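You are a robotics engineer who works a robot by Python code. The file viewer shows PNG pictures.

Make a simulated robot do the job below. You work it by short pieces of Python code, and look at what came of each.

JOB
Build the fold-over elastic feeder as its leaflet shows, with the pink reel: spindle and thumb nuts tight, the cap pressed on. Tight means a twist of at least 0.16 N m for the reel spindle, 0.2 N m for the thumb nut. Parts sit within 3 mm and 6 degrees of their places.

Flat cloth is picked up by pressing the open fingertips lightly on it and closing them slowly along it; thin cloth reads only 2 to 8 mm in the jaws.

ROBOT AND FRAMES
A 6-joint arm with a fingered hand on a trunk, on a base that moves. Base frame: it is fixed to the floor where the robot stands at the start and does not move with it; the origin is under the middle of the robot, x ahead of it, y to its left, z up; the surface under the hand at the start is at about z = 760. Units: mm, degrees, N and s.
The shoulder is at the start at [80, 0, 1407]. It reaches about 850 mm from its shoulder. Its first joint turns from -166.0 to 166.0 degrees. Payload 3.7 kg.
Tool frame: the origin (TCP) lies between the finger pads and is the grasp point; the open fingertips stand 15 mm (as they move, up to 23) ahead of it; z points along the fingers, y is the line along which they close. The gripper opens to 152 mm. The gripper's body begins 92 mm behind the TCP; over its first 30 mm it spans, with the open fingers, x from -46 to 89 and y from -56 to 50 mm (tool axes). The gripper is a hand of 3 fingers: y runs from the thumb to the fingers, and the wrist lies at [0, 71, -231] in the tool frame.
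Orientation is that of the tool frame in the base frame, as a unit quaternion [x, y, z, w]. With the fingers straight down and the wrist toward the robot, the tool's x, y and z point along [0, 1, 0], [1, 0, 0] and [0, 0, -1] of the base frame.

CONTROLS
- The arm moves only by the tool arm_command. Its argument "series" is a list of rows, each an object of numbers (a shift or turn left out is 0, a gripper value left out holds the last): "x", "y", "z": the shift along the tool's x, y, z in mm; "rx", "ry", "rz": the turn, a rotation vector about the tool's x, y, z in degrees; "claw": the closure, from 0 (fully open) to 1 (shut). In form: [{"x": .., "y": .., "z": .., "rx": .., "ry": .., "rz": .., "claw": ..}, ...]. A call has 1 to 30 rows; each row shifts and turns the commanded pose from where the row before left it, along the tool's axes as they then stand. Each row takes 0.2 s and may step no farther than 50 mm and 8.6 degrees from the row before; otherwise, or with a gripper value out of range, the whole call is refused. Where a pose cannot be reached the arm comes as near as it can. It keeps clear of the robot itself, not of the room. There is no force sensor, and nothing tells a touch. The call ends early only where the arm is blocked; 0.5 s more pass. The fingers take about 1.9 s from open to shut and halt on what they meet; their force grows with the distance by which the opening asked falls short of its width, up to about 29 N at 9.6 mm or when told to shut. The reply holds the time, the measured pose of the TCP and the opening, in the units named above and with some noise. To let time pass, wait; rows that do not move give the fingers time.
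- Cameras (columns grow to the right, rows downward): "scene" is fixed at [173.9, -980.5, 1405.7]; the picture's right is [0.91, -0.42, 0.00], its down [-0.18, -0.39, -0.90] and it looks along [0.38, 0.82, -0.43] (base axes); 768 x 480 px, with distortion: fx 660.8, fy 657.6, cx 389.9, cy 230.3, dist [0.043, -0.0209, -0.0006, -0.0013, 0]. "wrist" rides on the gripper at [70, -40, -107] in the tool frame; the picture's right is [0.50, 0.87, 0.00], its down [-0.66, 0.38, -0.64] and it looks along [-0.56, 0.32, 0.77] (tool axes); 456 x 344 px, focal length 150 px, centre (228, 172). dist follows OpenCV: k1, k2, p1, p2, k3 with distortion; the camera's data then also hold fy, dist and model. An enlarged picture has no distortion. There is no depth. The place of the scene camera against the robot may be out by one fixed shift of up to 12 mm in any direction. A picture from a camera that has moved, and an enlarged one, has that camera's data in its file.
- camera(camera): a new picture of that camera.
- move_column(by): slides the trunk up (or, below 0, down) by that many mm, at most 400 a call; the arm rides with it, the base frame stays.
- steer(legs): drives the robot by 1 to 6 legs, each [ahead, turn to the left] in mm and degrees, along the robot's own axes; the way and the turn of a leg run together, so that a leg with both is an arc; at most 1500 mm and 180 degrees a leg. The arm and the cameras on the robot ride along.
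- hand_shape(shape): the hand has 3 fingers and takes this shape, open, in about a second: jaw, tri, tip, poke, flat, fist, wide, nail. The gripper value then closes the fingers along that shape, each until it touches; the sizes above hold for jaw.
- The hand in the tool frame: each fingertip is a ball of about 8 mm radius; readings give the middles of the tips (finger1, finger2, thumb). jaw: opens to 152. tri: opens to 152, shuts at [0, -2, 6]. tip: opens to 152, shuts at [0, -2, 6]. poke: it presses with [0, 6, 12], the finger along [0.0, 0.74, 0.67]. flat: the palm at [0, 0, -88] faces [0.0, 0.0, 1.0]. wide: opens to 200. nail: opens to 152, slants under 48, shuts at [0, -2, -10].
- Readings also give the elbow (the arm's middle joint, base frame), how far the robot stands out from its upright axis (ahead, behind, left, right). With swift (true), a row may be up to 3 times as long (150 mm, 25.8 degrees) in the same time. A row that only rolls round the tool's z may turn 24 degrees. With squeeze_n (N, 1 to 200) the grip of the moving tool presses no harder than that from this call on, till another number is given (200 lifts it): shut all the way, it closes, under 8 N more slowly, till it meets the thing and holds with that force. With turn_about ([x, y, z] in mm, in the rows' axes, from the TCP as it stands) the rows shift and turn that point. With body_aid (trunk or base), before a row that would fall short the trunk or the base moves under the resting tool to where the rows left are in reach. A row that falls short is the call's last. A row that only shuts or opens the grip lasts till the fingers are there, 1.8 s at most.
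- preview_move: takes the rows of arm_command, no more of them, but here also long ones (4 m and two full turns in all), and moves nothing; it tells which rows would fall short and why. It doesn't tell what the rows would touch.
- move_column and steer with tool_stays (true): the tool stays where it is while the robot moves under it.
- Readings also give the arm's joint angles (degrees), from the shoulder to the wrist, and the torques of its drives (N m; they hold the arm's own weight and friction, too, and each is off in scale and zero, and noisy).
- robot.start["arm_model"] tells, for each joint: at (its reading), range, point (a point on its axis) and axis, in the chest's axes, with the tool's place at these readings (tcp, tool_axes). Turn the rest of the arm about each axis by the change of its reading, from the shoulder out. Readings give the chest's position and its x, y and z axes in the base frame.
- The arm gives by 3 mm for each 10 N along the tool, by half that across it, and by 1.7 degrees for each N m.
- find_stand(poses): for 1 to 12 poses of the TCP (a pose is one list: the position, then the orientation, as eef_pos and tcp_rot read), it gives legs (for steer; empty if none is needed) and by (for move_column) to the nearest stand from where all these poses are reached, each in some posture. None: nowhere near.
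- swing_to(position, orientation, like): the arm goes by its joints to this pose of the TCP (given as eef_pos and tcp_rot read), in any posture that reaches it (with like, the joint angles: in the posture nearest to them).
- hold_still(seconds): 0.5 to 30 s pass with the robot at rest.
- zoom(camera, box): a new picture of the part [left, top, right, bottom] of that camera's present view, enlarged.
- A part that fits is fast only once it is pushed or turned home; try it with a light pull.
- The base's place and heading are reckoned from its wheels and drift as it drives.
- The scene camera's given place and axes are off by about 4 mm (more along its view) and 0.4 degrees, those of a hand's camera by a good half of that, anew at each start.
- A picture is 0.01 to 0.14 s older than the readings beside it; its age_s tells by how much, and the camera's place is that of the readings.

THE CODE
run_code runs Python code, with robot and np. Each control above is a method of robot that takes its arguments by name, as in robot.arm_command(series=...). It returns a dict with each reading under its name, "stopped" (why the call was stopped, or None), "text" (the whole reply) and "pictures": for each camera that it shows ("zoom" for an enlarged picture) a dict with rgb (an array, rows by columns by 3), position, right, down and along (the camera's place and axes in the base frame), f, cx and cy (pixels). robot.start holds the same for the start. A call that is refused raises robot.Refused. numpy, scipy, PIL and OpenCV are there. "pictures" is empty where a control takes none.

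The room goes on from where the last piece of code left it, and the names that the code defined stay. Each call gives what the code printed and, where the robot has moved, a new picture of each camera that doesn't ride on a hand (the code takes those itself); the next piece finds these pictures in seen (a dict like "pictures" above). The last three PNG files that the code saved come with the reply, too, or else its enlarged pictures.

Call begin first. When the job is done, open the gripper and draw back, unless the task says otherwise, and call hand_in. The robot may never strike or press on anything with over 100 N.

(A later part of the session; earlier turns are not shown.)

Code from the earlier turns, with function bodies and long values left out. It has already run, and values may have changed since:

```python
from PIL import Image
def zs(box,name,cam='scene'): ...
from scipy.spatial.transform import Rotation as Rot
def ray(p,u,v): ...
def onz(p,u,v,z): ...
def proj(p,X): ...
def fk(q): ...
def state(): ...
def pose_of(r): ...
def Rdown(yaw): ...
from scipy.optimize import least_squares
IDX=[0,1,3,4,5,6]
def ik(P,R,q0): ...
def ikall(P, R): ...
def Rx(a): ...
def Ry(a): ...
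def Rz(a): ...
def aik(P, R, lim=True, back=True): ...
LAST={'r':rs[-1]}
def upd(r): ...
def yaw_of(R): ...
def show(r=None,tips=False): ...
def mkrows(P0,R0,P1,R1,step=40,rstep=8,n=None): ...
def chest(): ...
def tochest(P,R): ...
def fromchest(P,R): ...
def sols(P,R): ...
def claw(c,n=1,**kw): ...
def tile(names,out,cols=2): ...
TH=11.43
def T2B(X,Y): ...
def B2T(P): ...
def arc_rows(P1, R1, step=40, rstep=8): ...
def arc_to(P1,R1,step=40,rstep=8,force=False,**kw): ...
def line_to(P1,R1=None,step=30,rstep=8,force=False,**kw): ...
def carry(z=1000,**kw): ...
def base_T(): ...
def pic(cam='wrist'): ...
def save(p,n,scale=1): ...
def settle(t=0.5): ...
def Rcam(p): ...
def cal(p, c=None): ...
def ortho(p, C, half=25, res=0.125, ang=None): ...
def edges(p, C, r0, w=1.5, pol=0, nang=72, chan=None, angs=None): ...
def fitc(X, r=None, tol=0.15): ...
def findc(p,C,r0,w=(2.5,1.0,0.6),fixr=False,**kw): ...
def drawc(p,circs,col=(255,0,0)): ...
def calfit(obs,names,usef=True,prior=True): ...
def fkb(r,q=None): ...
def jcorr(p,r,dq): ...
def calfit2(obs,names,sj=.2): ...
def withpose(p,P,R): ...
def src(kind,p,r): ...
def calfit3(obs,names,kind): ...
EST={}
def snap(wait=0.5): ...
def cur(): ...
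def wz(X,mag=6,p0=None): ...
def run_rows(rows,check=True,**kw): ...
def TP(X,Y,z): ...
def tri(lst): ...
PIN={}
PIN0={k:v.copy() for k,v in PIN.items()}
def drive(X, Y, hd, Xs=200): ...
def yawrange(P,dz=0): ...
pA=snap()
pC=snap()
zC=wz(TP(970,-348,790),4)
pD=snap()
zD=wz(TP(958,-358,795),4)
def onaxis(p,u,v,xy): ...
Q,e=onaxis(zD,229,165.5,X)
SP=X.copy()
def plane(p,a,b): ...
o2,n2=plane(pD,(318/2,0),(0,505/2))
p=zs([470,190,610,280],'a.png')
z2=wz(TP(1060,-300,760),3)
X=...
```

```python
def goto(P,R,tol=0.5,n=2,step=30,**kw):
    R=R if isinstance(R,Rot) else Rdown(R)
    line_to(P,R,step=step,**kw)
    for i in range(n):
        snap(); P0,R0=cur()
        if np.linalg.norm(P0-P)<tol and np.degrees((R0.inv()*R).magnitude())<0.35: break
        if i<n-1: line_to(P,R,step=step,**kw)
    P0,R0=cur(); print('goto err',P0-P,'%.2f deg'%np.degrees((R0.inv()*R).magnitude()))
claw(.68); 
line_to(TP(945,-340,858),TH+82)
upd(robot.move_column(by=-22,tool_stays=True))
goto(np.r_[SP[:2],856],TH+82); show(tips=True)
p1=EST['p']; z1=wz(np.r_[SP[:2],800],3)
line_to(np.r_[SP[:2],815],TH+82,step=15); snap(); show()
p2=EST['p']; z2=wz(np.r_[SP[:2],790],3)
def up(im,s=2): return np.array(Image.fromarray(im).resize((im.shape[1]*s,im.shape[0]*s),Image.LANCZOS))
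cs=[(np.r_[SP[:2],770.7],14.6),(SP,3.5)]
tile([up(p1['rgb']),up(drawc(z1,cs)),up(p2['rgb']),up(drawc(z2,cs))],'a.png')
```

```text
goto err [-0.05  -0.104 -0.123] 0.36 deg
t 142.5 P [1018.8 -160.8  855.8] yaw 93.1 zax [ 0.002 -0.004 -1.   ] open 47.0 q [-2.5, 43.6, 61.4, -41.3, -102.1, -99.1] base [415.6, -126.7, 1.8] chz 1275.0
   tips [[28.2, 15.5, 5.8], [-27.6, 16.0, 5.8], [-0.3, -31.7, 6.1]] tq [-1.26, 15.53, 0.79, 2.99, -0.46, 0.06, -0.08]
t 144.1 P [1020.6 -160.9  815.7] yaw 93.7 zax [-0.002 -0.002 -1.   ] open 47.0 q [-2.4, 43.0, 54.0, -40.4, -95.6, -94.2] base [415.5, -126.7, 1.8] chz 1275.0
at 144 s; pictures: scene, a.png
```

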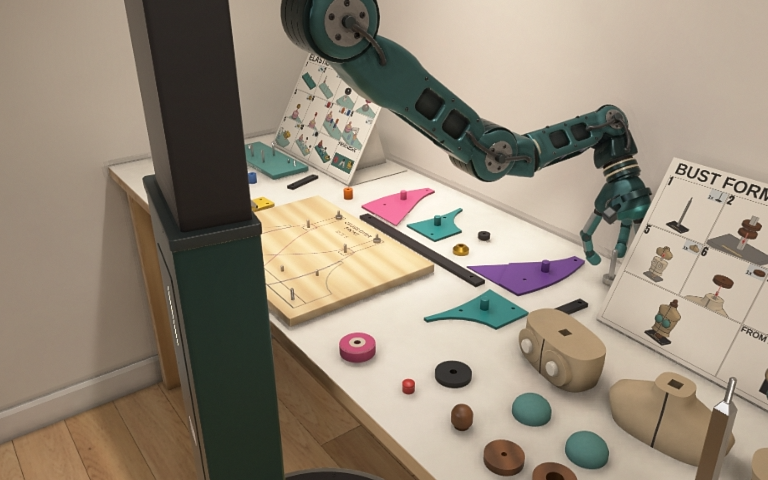

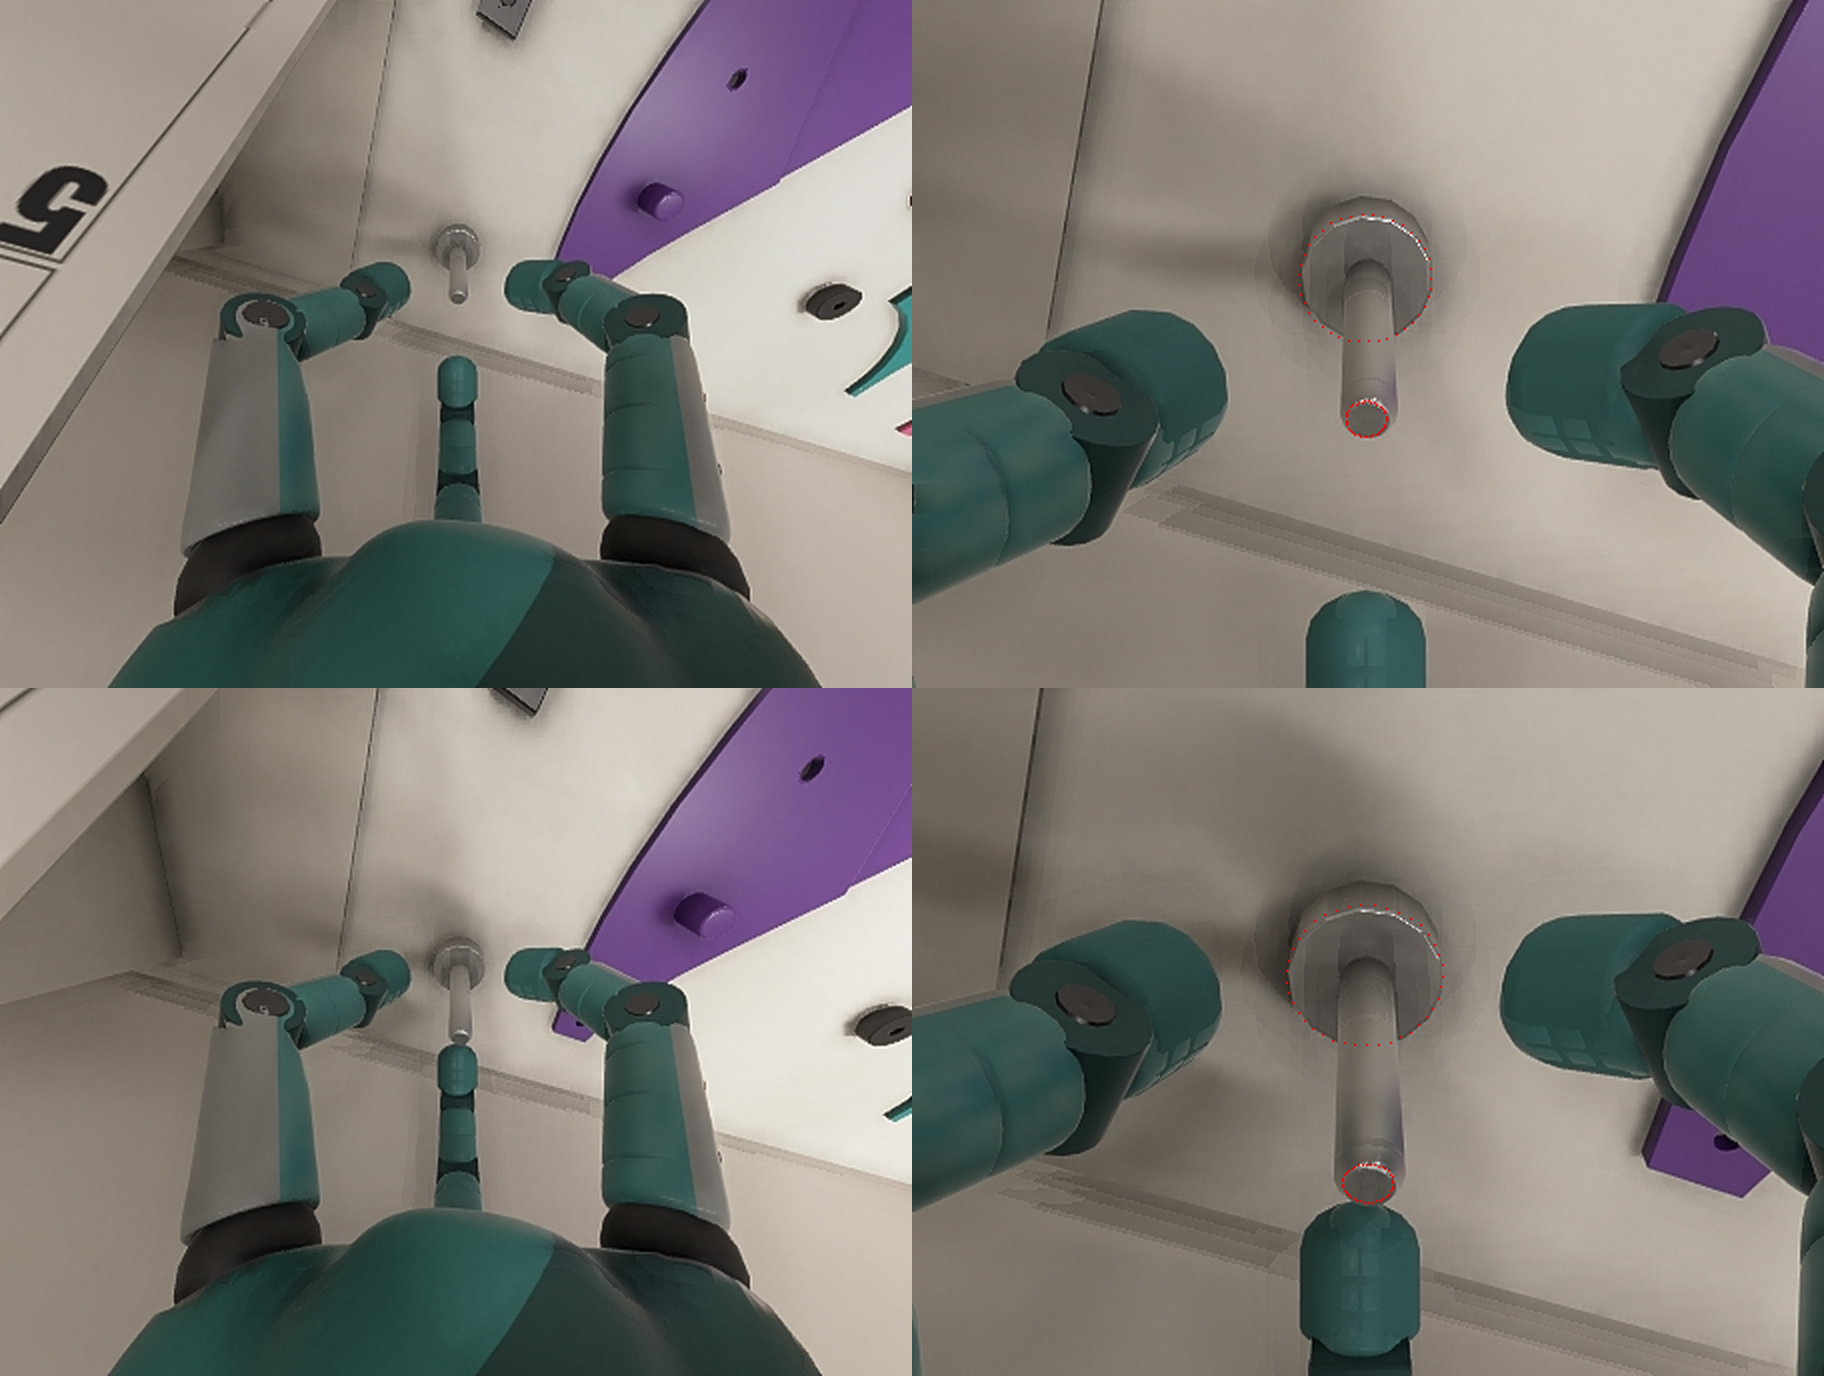

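```python
def rel(d,rz=0,n=1,**kw):
    # relative move given in base axes (+ turn about the vertical, left positive)
    R=Rot.from_quat(LAST['r']['tcp_rot']); 
    return run_rows(mkrows(np.zeros(3),R,np.array(d,float),Rot.from_euler('z',rz,degrees=True)*R,n=n),check=False,**kw)
goto(np.r_[SP[:2],780],TH+82,step=12)
for i in range(7):
    rel([0,0,-1]); snap(); r=LAST['r']
    print(i,cur()[0],r['eef_pos'],r['joint torques'],np.array(r['fingertips'])[:,2])
    if i>=2 and abs(r['joint torques'][1])<tq0-2.2: break
    if i<2: tq0=abs(r['joint torques'][1])
z2=wz(np.r_[SP[:2],785],3); save(drawc(z2,cs),'a.png',2)
```

```text
goto err [0.502 0.66  0.392] 0.29 deg
0 [1019.648 -159.54   778.768] [1019.2, -160.5, 779.2] [-1.38, 14.99, 0.78, 3.2, -0.51, -0.04, -0.08] [5.8 5.8 6.1]
1 [1020.322 -158.582  777.464] [1020.0, -159.8, 777.7] [-1.25, 14.94, 0.8, 3.07, -0.49, -0.04, -0.09] [5.8 5.8 6.1]
2 [1020.114 -159.081  776.247] [1019.7, -159.1, 775.9] [-1.34, 15.03, 0.79, 3.08, -0.5, -0.05, -0.09] [5.8 5.8 6.1]
3 [1019.084 -158.62   775.746] [1017.7, -159.1, 776.5] [-1.39, 13.88, 0.77, 2.8, -0.36, -0.07, -0.14] [5.8 5.8 6.1]
4 [1019.707 -158.954  775.331] [1019.2, -159.8, 775.7] [-1.47, 14.03, 0.71, 2.77, -0.3, -0.09, -0.13] [5.4 5.8 6.1]
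5 [1019.588 -158.932  775.572] [1019.0, -159.7, 776.0] [-1.29, 14.0, 0.84, 2.65, -0.35, 0.04, -0.01] [6.1 5.6 6.1]
6 [1020.488 -157.549  775.3  ] [1019.3, -158.4, 775.5] [-1.48, 11.98, 0.74, 2.36, -0.07, 0.17, 0.01] [6.1 6.2 6.1]
at 153 s; pictures: scene, a.png
```

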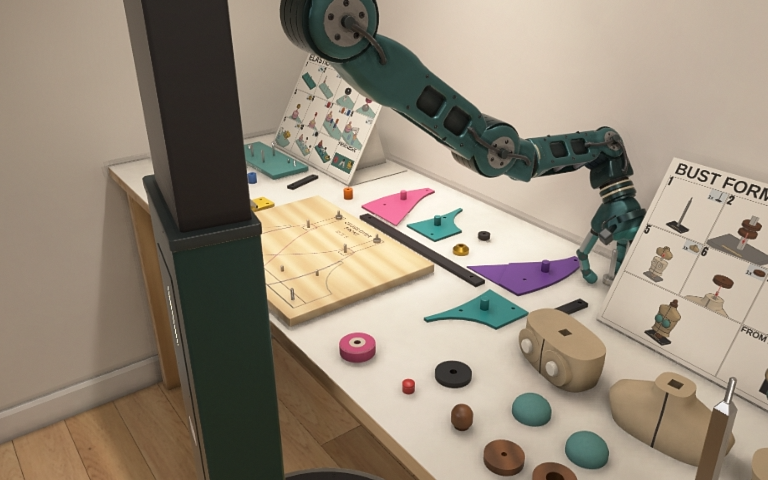

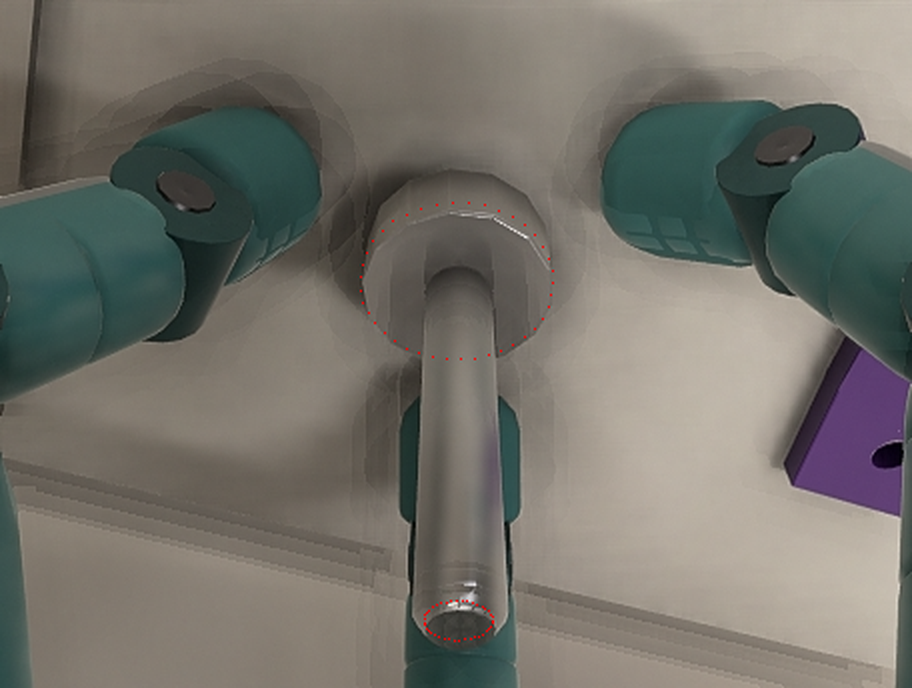

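```python
rel([0,0,3.3]); snap(); show(tips=True); print(cur()[0]-SP)
r=claw(1,squeeze_n=6); settle(1); show(tips=True)
r=claw(1,squeeze_n=20); snap(); show(tips=True)
z2=wz(np.r_[SP[:2],785],3); save(drawc(z2,cs),'a.png',2)
```

```text
t 154.3 P [1018.5 -158.7  776. ] yaw 93.6 zax [ 0.    -0.004 -1.   ] open 48.0 q [-2.5, 43.9, 43.5, -40.2, -88.4, -87.9] base [415.6, -126.7, 1.8] chz 1274.7
   tips [[28.3, 15.9, 6.1], [-30.5, 17.1, 6.1], [-0.3, -31.7, 6.1]] tq [-1.34, 15.22, 0.82, 2.63, -0.47, 0.01, -0.06]
[ -0.871   0.497 -53.106]
t 156.9 P [1018.6 -158.7  775.7] yaw 93.6 zax [-0.002 -0.004 -1.   ] open 23.8 q [-2.5, 43.9, 43.4, -40.2, -88.4, -87.9] base [415.5, -126.7, 1.8] chz 1274.7
   tips [[18.1, 10.2, 6.5], [-17.9, 10.4, 6.2], [0.5, -19.8, 6.5]] tq [-1.4, 15.55, 0.81, 3.2, -0.54, -0.02, -0.08]
t 158.1 P [1018.6 -158.7  775.6] yaw 93.6 zax [-0.002 -0.004 -1.   ] open 23.4 q [-2.5, 43.9, 43.4, -40.2, -88.3, -87.8] base [415.5, -126.7, 1.8] chz 1274.7
   tips [[17.0, 10.2, 4.7], [-16.7, 9.9, 4.9], [-0.2, -19.3, 6.8]] tq [-1.35, 15.68, 0.82, 3.23, -0.58, -0.03, -0.09]
at 158 s; pictures: scene, a.png
```

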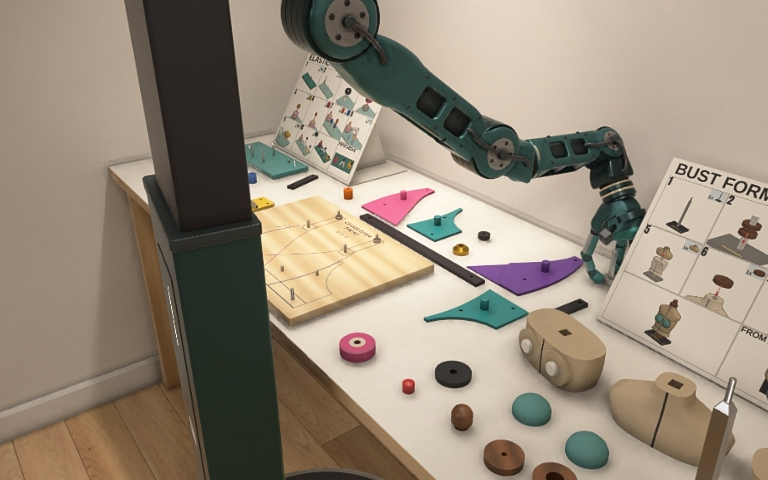

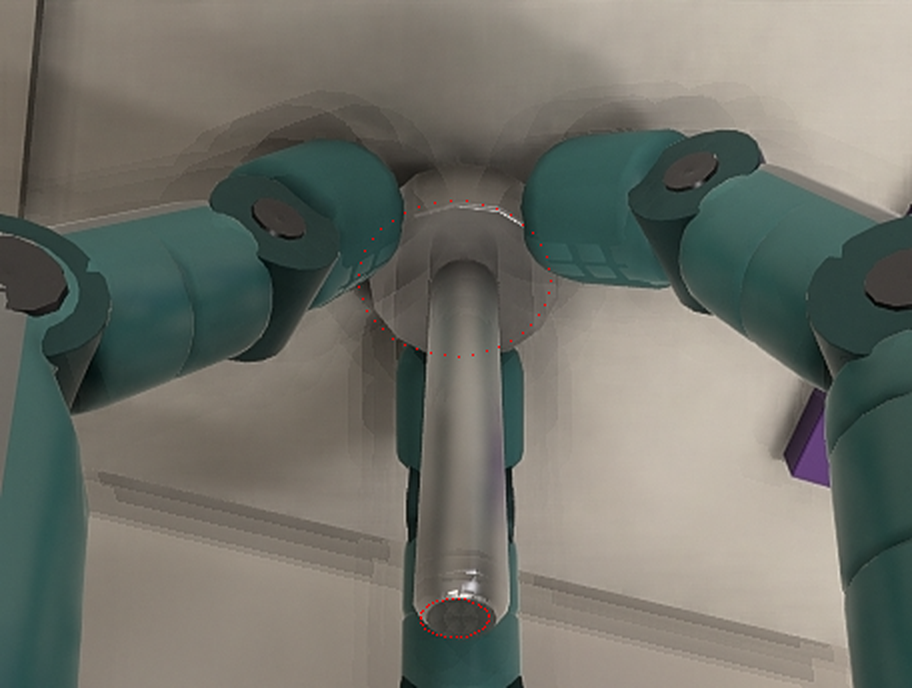

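```python
def toolpt(t): 
    P,R=cur(); return P+R.apply(t)
def totool(p,X): return (np.array(X)-p['P'])@p['R']
def drawt(p,circs,col=(255,0,0),im=None):
    # circles given in the tool frame (centre, radius), normal along tool z
    im=np.ascontiguousarray((p['rgb'] if im is None else im).copy())
    for C,r in circs:
        a=np.linspace(0,2*np.pi,40,endpoint=False); T=np.array(C)+r*np.stack([np.cos(a),np.sin(a),0*a],1)
        for u,v in proj(p,p['P']+T@p['R'].T):
            if 0<=u<im.shape[1] and 0<=v<im.shape[0]: im[int(v),int(u)]=col
    return im
def toolcam(p):
    q=dict(p); q['position']=totool(p,p['position'])
    for k in('right','down','along'): q[k]=p[k]@p['R']
    q['P']=np.zeros(3);q['R']=np.eye(3); return q
P0,R0=cur(); print('tip in tool',totool(EST['p'],SP))
rel([0,0,40],n=5); snap(); show(tips=True)
za=wz(toolpt([0,0,-15]),3)
line_to(TP(935,-310,860),TH+88,step=15); snap(); show(tips=True)
zb=wz(toolpt([0,0,-15]),3)
cs=[([0,0,15],14),([0,0,3],13.5),([0,0,-53.2],3.5)]
tile([up(drawt(za,cs)),up(drawt(zb,cs))],'a.png')
```

```text
tip in tool [ -0.741  -0.702 -53.505]
t 160.0 P [1019.2 -159.5  815.9] yaw 93.6 zax [-0.002 -0.004 -1.   ] open 23.7 q [-2.5, 42.8, 54.2, -40.4, -95.8, -94.2] base [415.5, -126.7, 1.8] chz 1274.7
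   tips [[17.0, 10.2, 4.7], [-16.7, 9.9, 4.9], [-0.2, -19.3, 6.8]] tq [-1.3, 15.71, 0.74, 3.19, -0.54, 0.04, -0.07]
t 162.0 P [ 976.4 -120.   860.7] yaw 99.3 zax [-0.006  0.002 -1.   ] open 24.2 q [-7.4, 35.2, 78.8, -42.5, -108.1, -106.4] base [415.5, -126.7, 1.8] chz 1274.7
   tips [[17.0, 10.2, 4.7], [-16.7, 9.9, 4.9], [-0.2, -19.3, 6.8]] tq [-1.34, 14.32, 0.74, 3.09, -0.5, 0.13, -0.08]
at 162 s; pictures: scene, a.png
```

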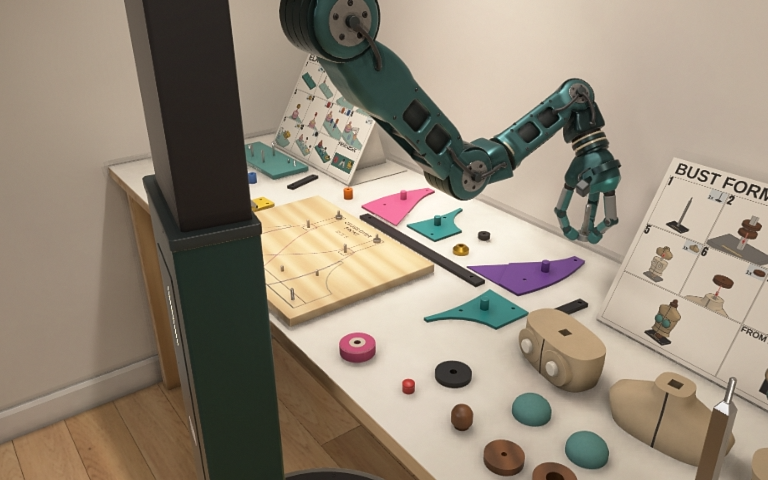

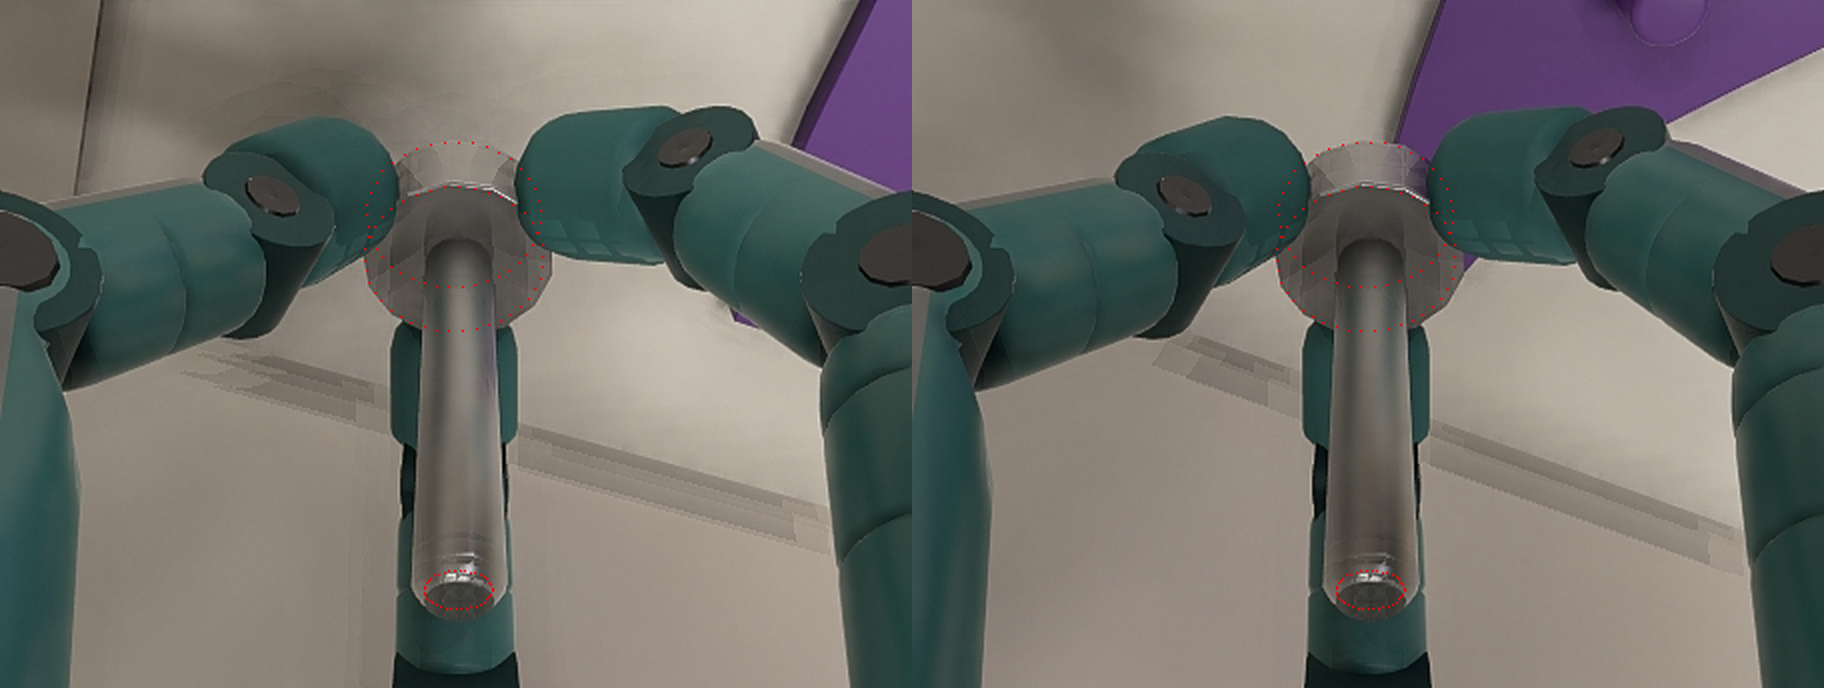

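```python
def trunk(z,**kw):
    d=z-LAST['r']['chest position'][2]
    if abs(d)>3: upd(robot.move_column(by=float(d),**kw))
arc_to(TP(880,-260,850),TH+125,step=25)
trunk(1465); show()
carry(z=985,step=30,rstep=6)
drive(370,505,15); snap(); show(tips=True)
```

```text
t 166.4 P [ 913.8  -80.3 1041.9] yaw 136.0 zax [ 0.006  0.002 -1.   ] open 24.3 q [-12.6, 19.0, 105.2, -33.4, -98.4, -134.5] base [415.5, -126.7, 1.8] chz 1463.0
base [366.835 504.918  15.97 ]
t 185.7 P [612.8 426.2 989.2] yaw 97.3 zax [ 0.    -0.004 -1.   ] open 23.7 q [49.2, 1.8, 117.0, -34.5, -95.3, -129.8] base [259.5, 567.6, 27.4] chz 1462.9
   tips [[16.2, 9.3, 5.6], [-16.9, 10.0, 4.9], [0.3, -17.9, 4.4]] tq [-1.37, 5.97, 0.81, 3.3, -0.46, 0.29, -0.08]
at 186 s; pictures: scene
```

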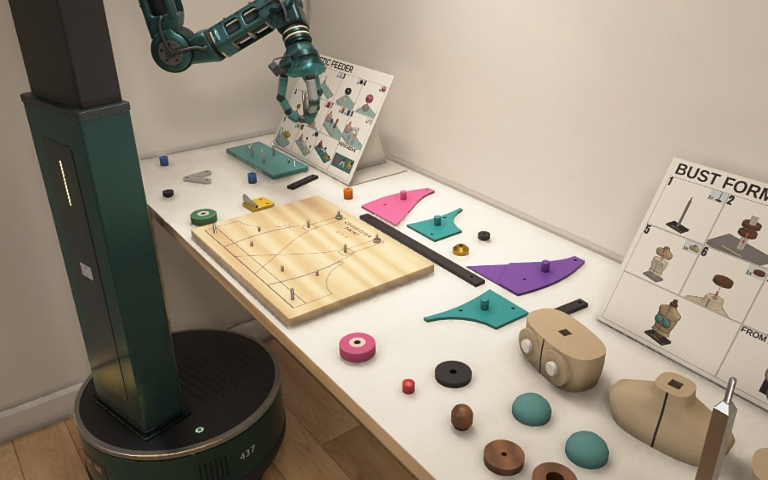

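```python
arc_to(TP(700,640,900),TH+140,step=30,rstep=6)
arc_to(TP(715,730,850),TH+150,step=25,rstep=6); p0=snap(); show(tips=True)
za=wz(toolpt([0,0,-15]),3)
zs_={n:wz(PIN[n],5) for n in ('stud','pinA','pinB','pinC')}
tile([p0['rgb'],drawt(za,cs)]+[drawc(z,[(PIN[n],2)]) for n,z in zs_.items()],'a.png',3)
```

```text
t 191.3 P [556.9 859.4 849. ] yaw 161.8 zax [ 0.003  0.002 -1.   ] open 24.5 q [-33.0, 3.7, 83.9, -39.8, -80.7, -97.2] base [259.5, 567.6, 27.4] chz 1464.2
   tips [[16.2, 9.3, 5.6], [-16.9, 10.0, 4.9], [0.3, -17.9, 4.4]] tq [-1.19, 5.97, 0.98, 3.48, -0.52, 0.09, -0.12]
at 191 s; pictures: scene, a.png
```

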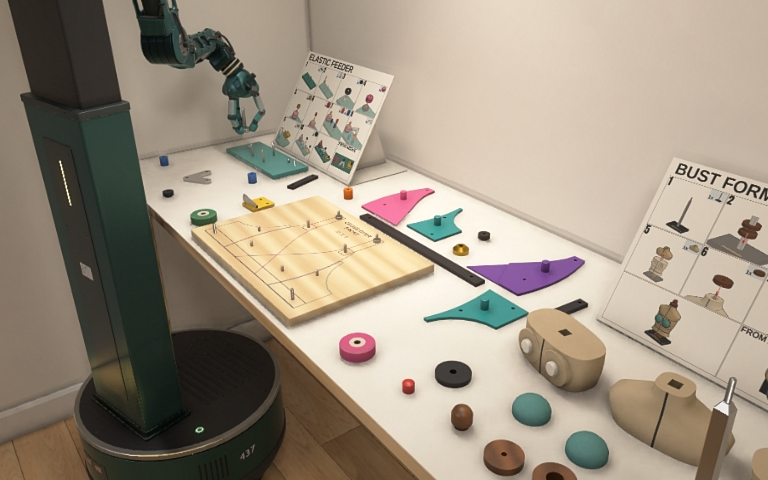

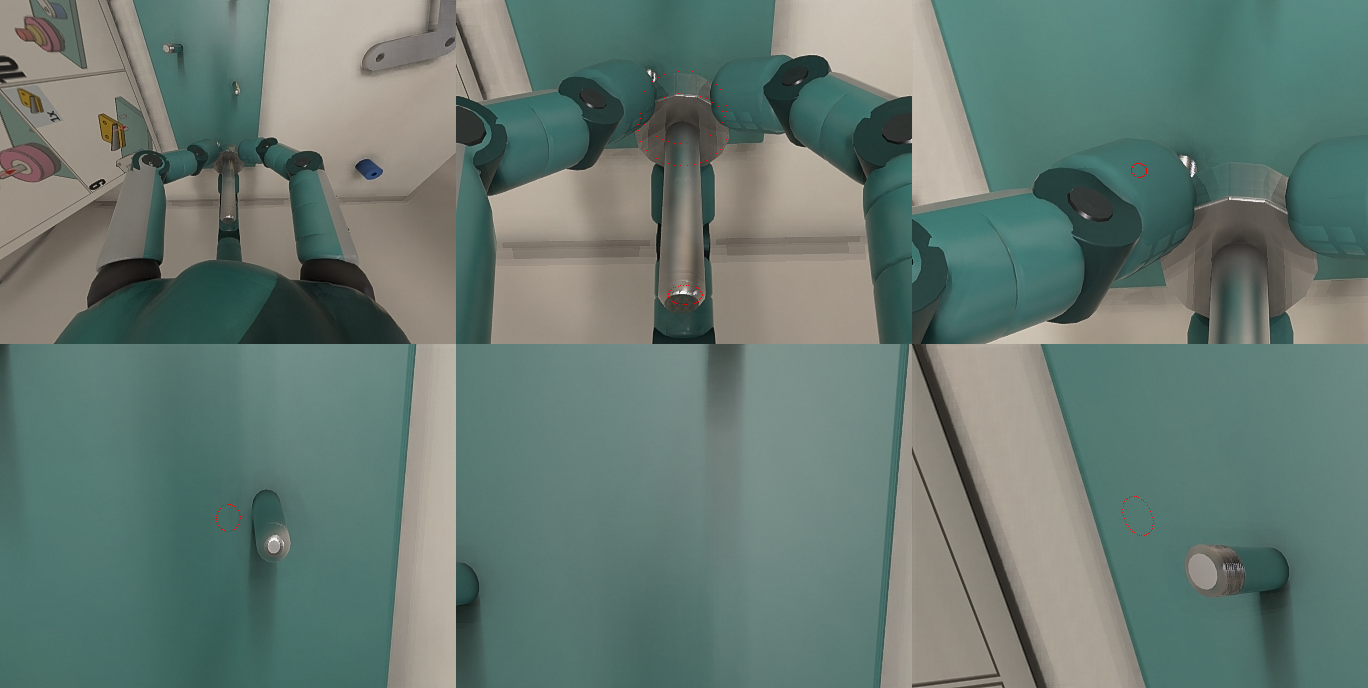

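```python
REG={'th':0,'t':np.zeros(2)}
def register(meas):
    global PIN
    A=np.array([PIN0[k][:2] for k in meas]);B=np.array([meas[k][:2] for k in meas])
    if len(A)>1:
        a,b=A-A.mean(0),B-B.mean(0); th=np.arctan2((a[:,0]*b[:,1]-a[:,1]*b[:,0]).sum(),(a*b).sum())
    else: th=np.radians(REG['th'])
    R=Rz(np.degrees(th))[:2,:2]; t=B.mean(0)-R@A.mean(0); REG.update(th=np.degrees(th),t=t)
    PIN={k:np.r_[R@v[:2]+t,v[2]] for k,v in PIN0.items()}
    print('reg th %.2f'%np.degrees(th),'shift',B.mean(0)-A.mean(0),'res',(A@R.T+t-B).ravel())
def W(X):  # first survey frame -> present
    return np.r_[Rz(REG['th'])[:2,:2]@np.array(X[:2])+REG['t'],X[2]]
register({'pinA':onz(zs_['pinA'],274,201,PIN0['pinA'][2]),'pinC':onz(zs_['pinC'],291,228,PIN0['pinC'][2])})
for dz in (0,-30,-60): print(1464+dz,yawrange(np.r_[PIN['stud'][:2],795],dz),yawrange(np.r_[PIN['stud'][:2],830],dz))
goto(np.r_[PIN['stud'][:2],832],TH+170,step=15); show()
z1=wz(np.r_[PIN['stud'][:2],795],6); z2=wz(toolpt([0,0,0]),6); z3=wz(toolpt([0,0,-53]),6)
tile([up(drawc(z1,[(PIN['stud'],3)])),up(drawt(z2,cs)),up(drawt(z3,cs))],'a.png')
```

```text
reg th 1.78 shift [-8.493  3.366] res [-0.227  0.072  0.227 -0.072]
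1464 [(-180, -150), (-135, -5), (80, 175)] [(-180, -150), (-135, 175)]
1434 [(-180, -150), (-135, 175)] [(-180, -150), (-135, -10), (85, 175)]
1404 [(-180, -150), (-135, -5), (80, 175)] [(-180, -150), (-135, -30), (105, 175)]
goto err [-0.087  0.562 -0.167] 0.28 deg
t 194.3 P [568.1 884.8 831.4] yaw -178.4 zax [-0.003 -0.    -1.   ] open 24.4 q [-31.8, 5.4, 78.1, -36.8, -64.6, -111.9] base [259.5, 567.6, 27.4] chz 1464.2
at 194 s; pictures: scene, a.png
```

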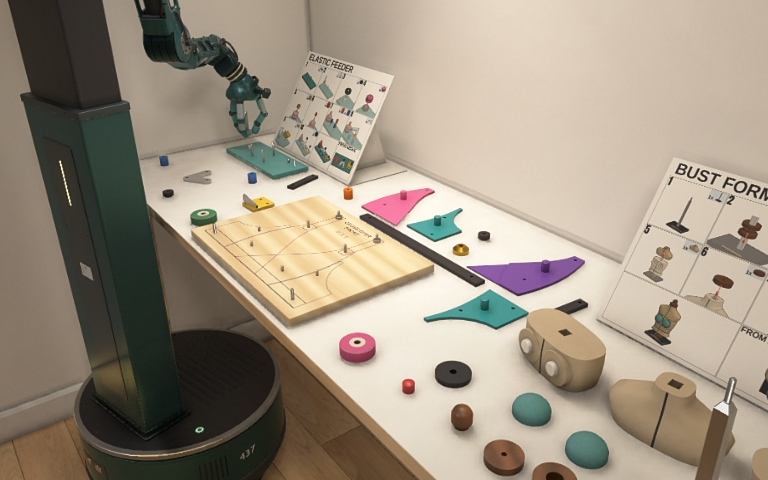

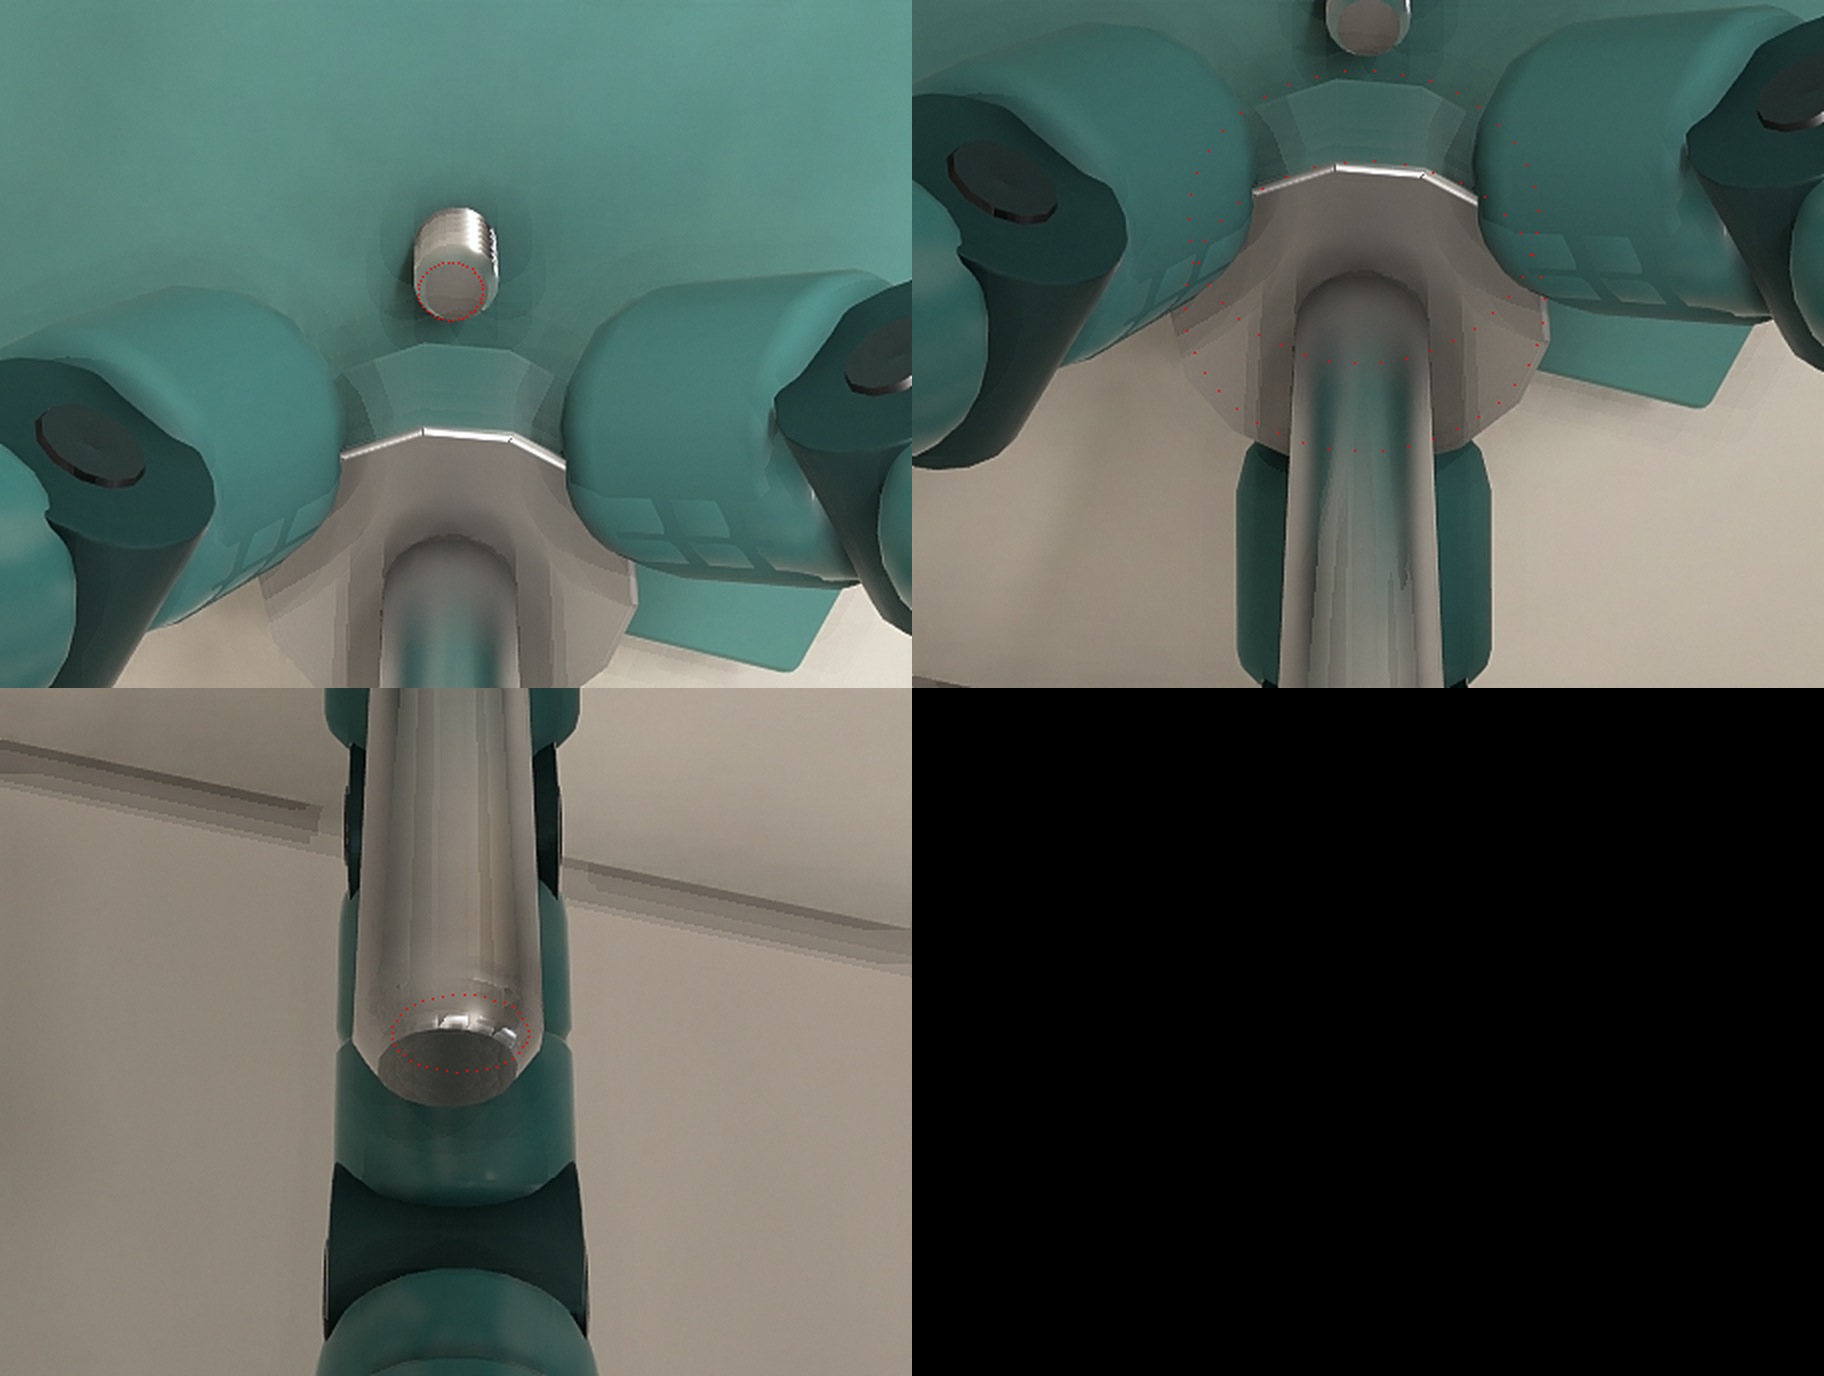

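```python
t2,t3=toolcam(z2),toolcam(z3)
for z in (0,1,2,3,4):
    a,b=onz(t2,129.5,156,z),onz(t2,318.5,169.5,z); c=(a+b)/2
    o,d=ray(t3,224,189.5); s=least_squares(lambda t:np.linalg.norm(o+t[0]*d-c)-56.2,[90]).x[0]; T=o+s*d
    print(z,'w %.2f'%np.linalg.norm(a-b),c,'tip',T,'front v',np.linalg.norm(onz(t2,212,83.5,z)-c),'bottom v',np.linalg.norm(onz(t2,212.5,39.5,z+12)-c-(c-T)*12/56.2),'tipdia',np.linalg.norm(onz(t3,188.5,190,T[2])-onz(t3,259,190,T[2])))
S=onz(z1,226,145,PIN['stud'][2]); print(S-PIN['stud'],totool(z1,S))
print('tip dia on table',np.linalg.norm(onz(zD,(1302-912)/2,510/2,828.8)-onz(zD,(1345-912)/2,514/2,828.8)))
```

```text
0 w 27.92 [ 0.993 -0.918 -0.   ] tip [  1.224  -1.47  -56.197] front v 13.74459408602777 bottom v 13.916294248654603 tipdia 6.98617726983401
1 w 28.19 [ 0.342 -0.535  1.   ] tip [ -0.159  -0.665 -55.198] front v 13.87448599383467 bottom v 13.931037022900817 tipdia 7.126860666532739
2 w 28.45 [-0.309 -0.152  2.   ] tip [ -1.56    0.15  -54.185] front v 14.004377901641556 bottom v 13.94133261440668 tipdia 7.269396291078481
3 w 28.71 [-0.961  0.231  3.   ] tip [ -2.981   0.978 -53.159] front v 14.134269809448451 bottom v 13.946829782969198 tipdia 7.413931443057813
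4 w 28.98 [-1.612  0.614  4.   ] tip [ -4.423   1.817 -52.117] front v 14.26416171725534 bottom v 13.947126170272105 tipdia 7.560635730736487
[ 0.031 -0.231  0.   ] [ 0.804 -0.215 47.228]
tip dia on table 6.343003628369121
at 194 s; pictures: none, as the robot has not moved
```

```python
print('wall',[B2T(onz(z3,u/2,(v-688)/2,760)) for u,v in ((0,740),(912,930))])
trunk(1436,tool_stays=True)
def circ_stud(p,C,r=2.7,**kw):
    f=findc(p,C,r,w=(1.0,.6),fixr=True,**kw); return f
goto(np.r_[PIN['stud'][:2],834],TH+172,step=15); show()
z1=wz(PIN['stud'],6); f=circ_stud(z1,PIN['stud']); print(f['C']-PIN['stud'],f['r'],f['n'],totool(z1,f['C']))
save(up(drawc(z1,[(f['C'],f['r'])])),'a.png')
```

```text
wall [array([751.983, 886.858, 760.   ]), array([602.963, 882.153, 760.   ])]
goto err [-0.077  0.218  0.425] 0.49 deg
t 197.9 P [567.9 883.7 835.2] yaw -176.4 zax [ 0.004  0.007 -1.   ] open 24.8 q [-31.5, 3.8, 86.2, -34.5, -68.2, -117.9] base [259.5, 567.6, 27.4] chz 1438.3
[-0.523 -0.72   0.   ] 3.047550154313243 44 [ 1.233  0.626 49.812]
at 198 s; pictures: scene, a.png
```

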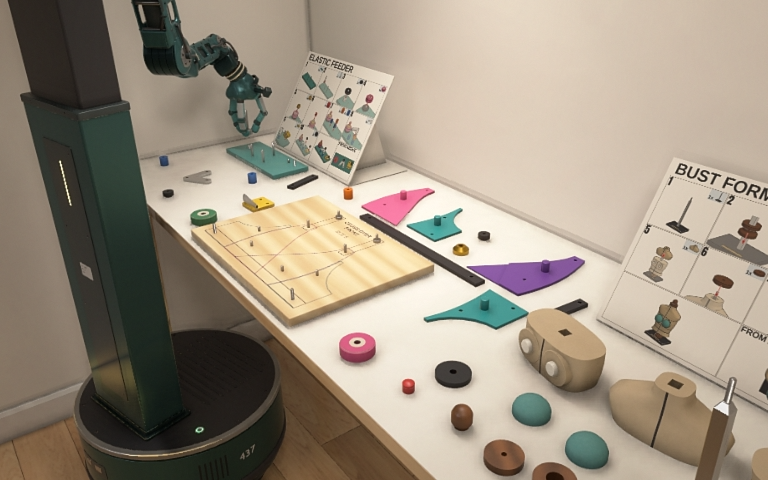

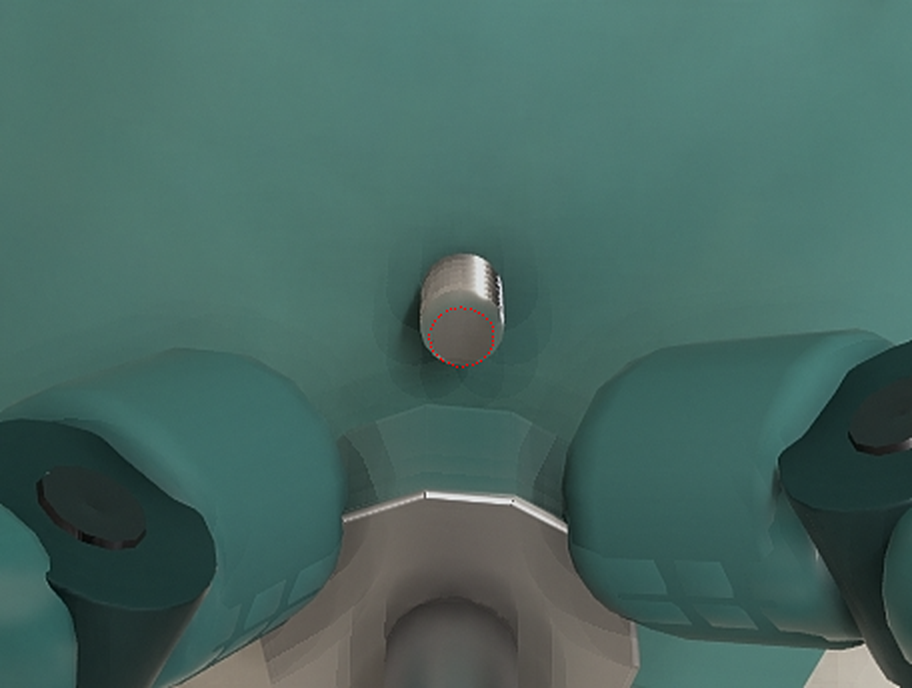

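```python
ST=PIN['stud']+[-.3,-.5,0]
H=np.array([0.2,-0.35,13.5])
def hold_at(X,yaw,H):
    R=Rdown(TH+yaw); return np.array(X)-R.apply(H),R
def tq(): return np.array(LAST['r']['joint torques'])[IDX]
goto(*hold_at(ST+[0,0,3],172,H),step=10,n=3,tol=.4)
for i in range(9):
    rel([0,0,-1]); snap(); B=toolpt(H)-ST
    print(i,B,tq(),LAST['r']['opening'])
    if i<2: tq0=tq()[1]
    elif tq()[1]<tq0-1.3: break
z2=wz(toolpt([0,0,-15]),3); save(up(drawt(z2,cs)),'a.png')
```

```text
goto err [-0.303  0.174 -0.838] 0.40 deg
0 [-0.046  0.588  2.146] [-1.35  5.57  2.68 -0.22  0.08 -0.1 ] 24.6
1 [0.427 0.969 1.845] [-1.35  5.08  2.46 -0.13  0.17 -0.03] 24.7
2 [0.37  1.077 1.486] [-1.35  4.79  1.89 -0.05  0.18 -0.01] 25.5
3 [0.575 1.539 1.521] [-1.26  5.4   1.93 -0.01  0.4   0.11] 25.4
4 [0.585 1.271 1.961] [-1.43  4.38  1.48  0.06  0.27  0.05] 25.6
5 [0.661 1.296 1.407] [-1.37  3.64  1.21  0.15  0.23  0.07] 25.0
at 209 s; pictures: scene, a.png
```

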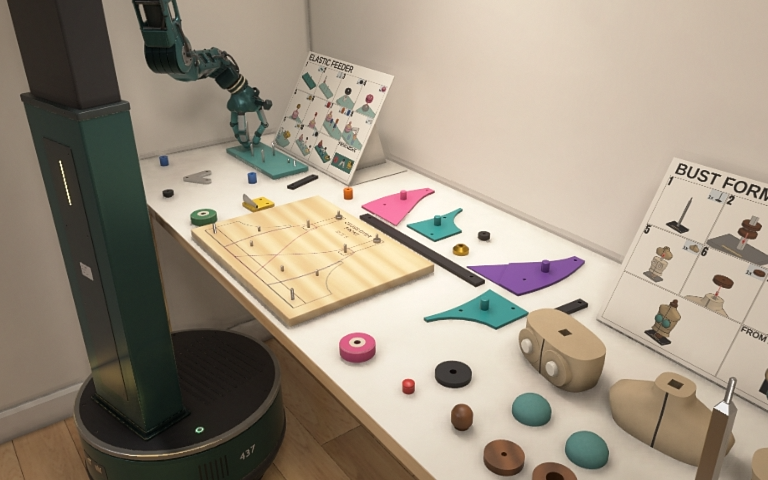

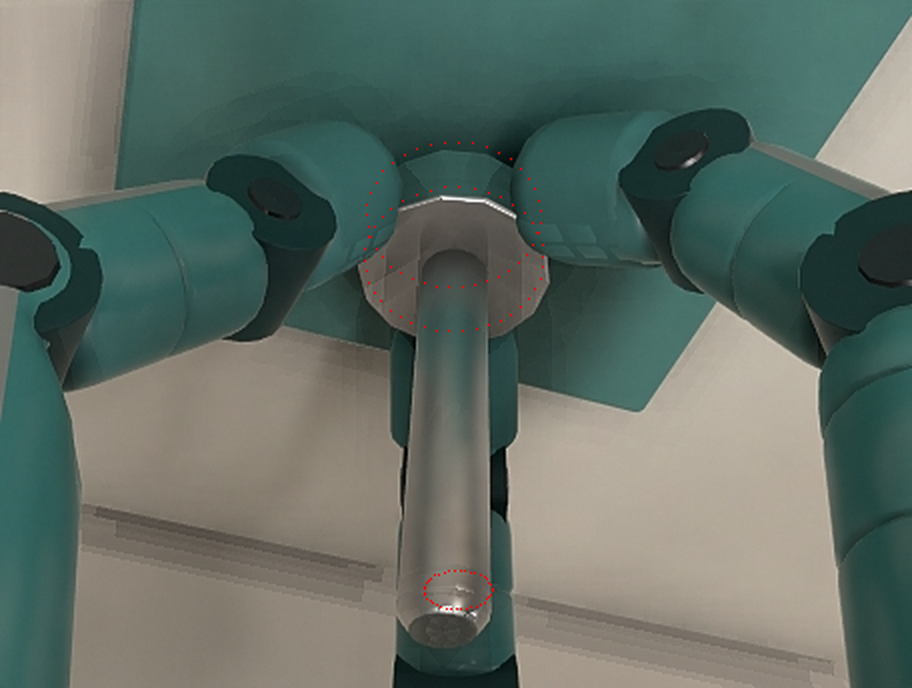

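```python
rel([0,0,3]); snap(); print(toolpt(H)-ST,tq(),LAST['r']['opening'],LAST['r']['fingertips'])
z2=wz(toolpt([0,0,0]),6); z3=wz(toolpt([0,0,-53]),6)
zz=zs([215,105,285,165],'s.png')
tile([up(z2['rgb']),up(z3['rgb'])],'a.png')
```

```text
[0.404 1.09  2.773] [-1.31  5.12  2.25 -0.07  0.2   0.01] 24.6 [[16.2, 9.3, 5.6], [-16.9, 10.0, 4.9], [0.3, -17.9, 4.4]]
at 211 s; pictures: scene, s.png, a.png
```

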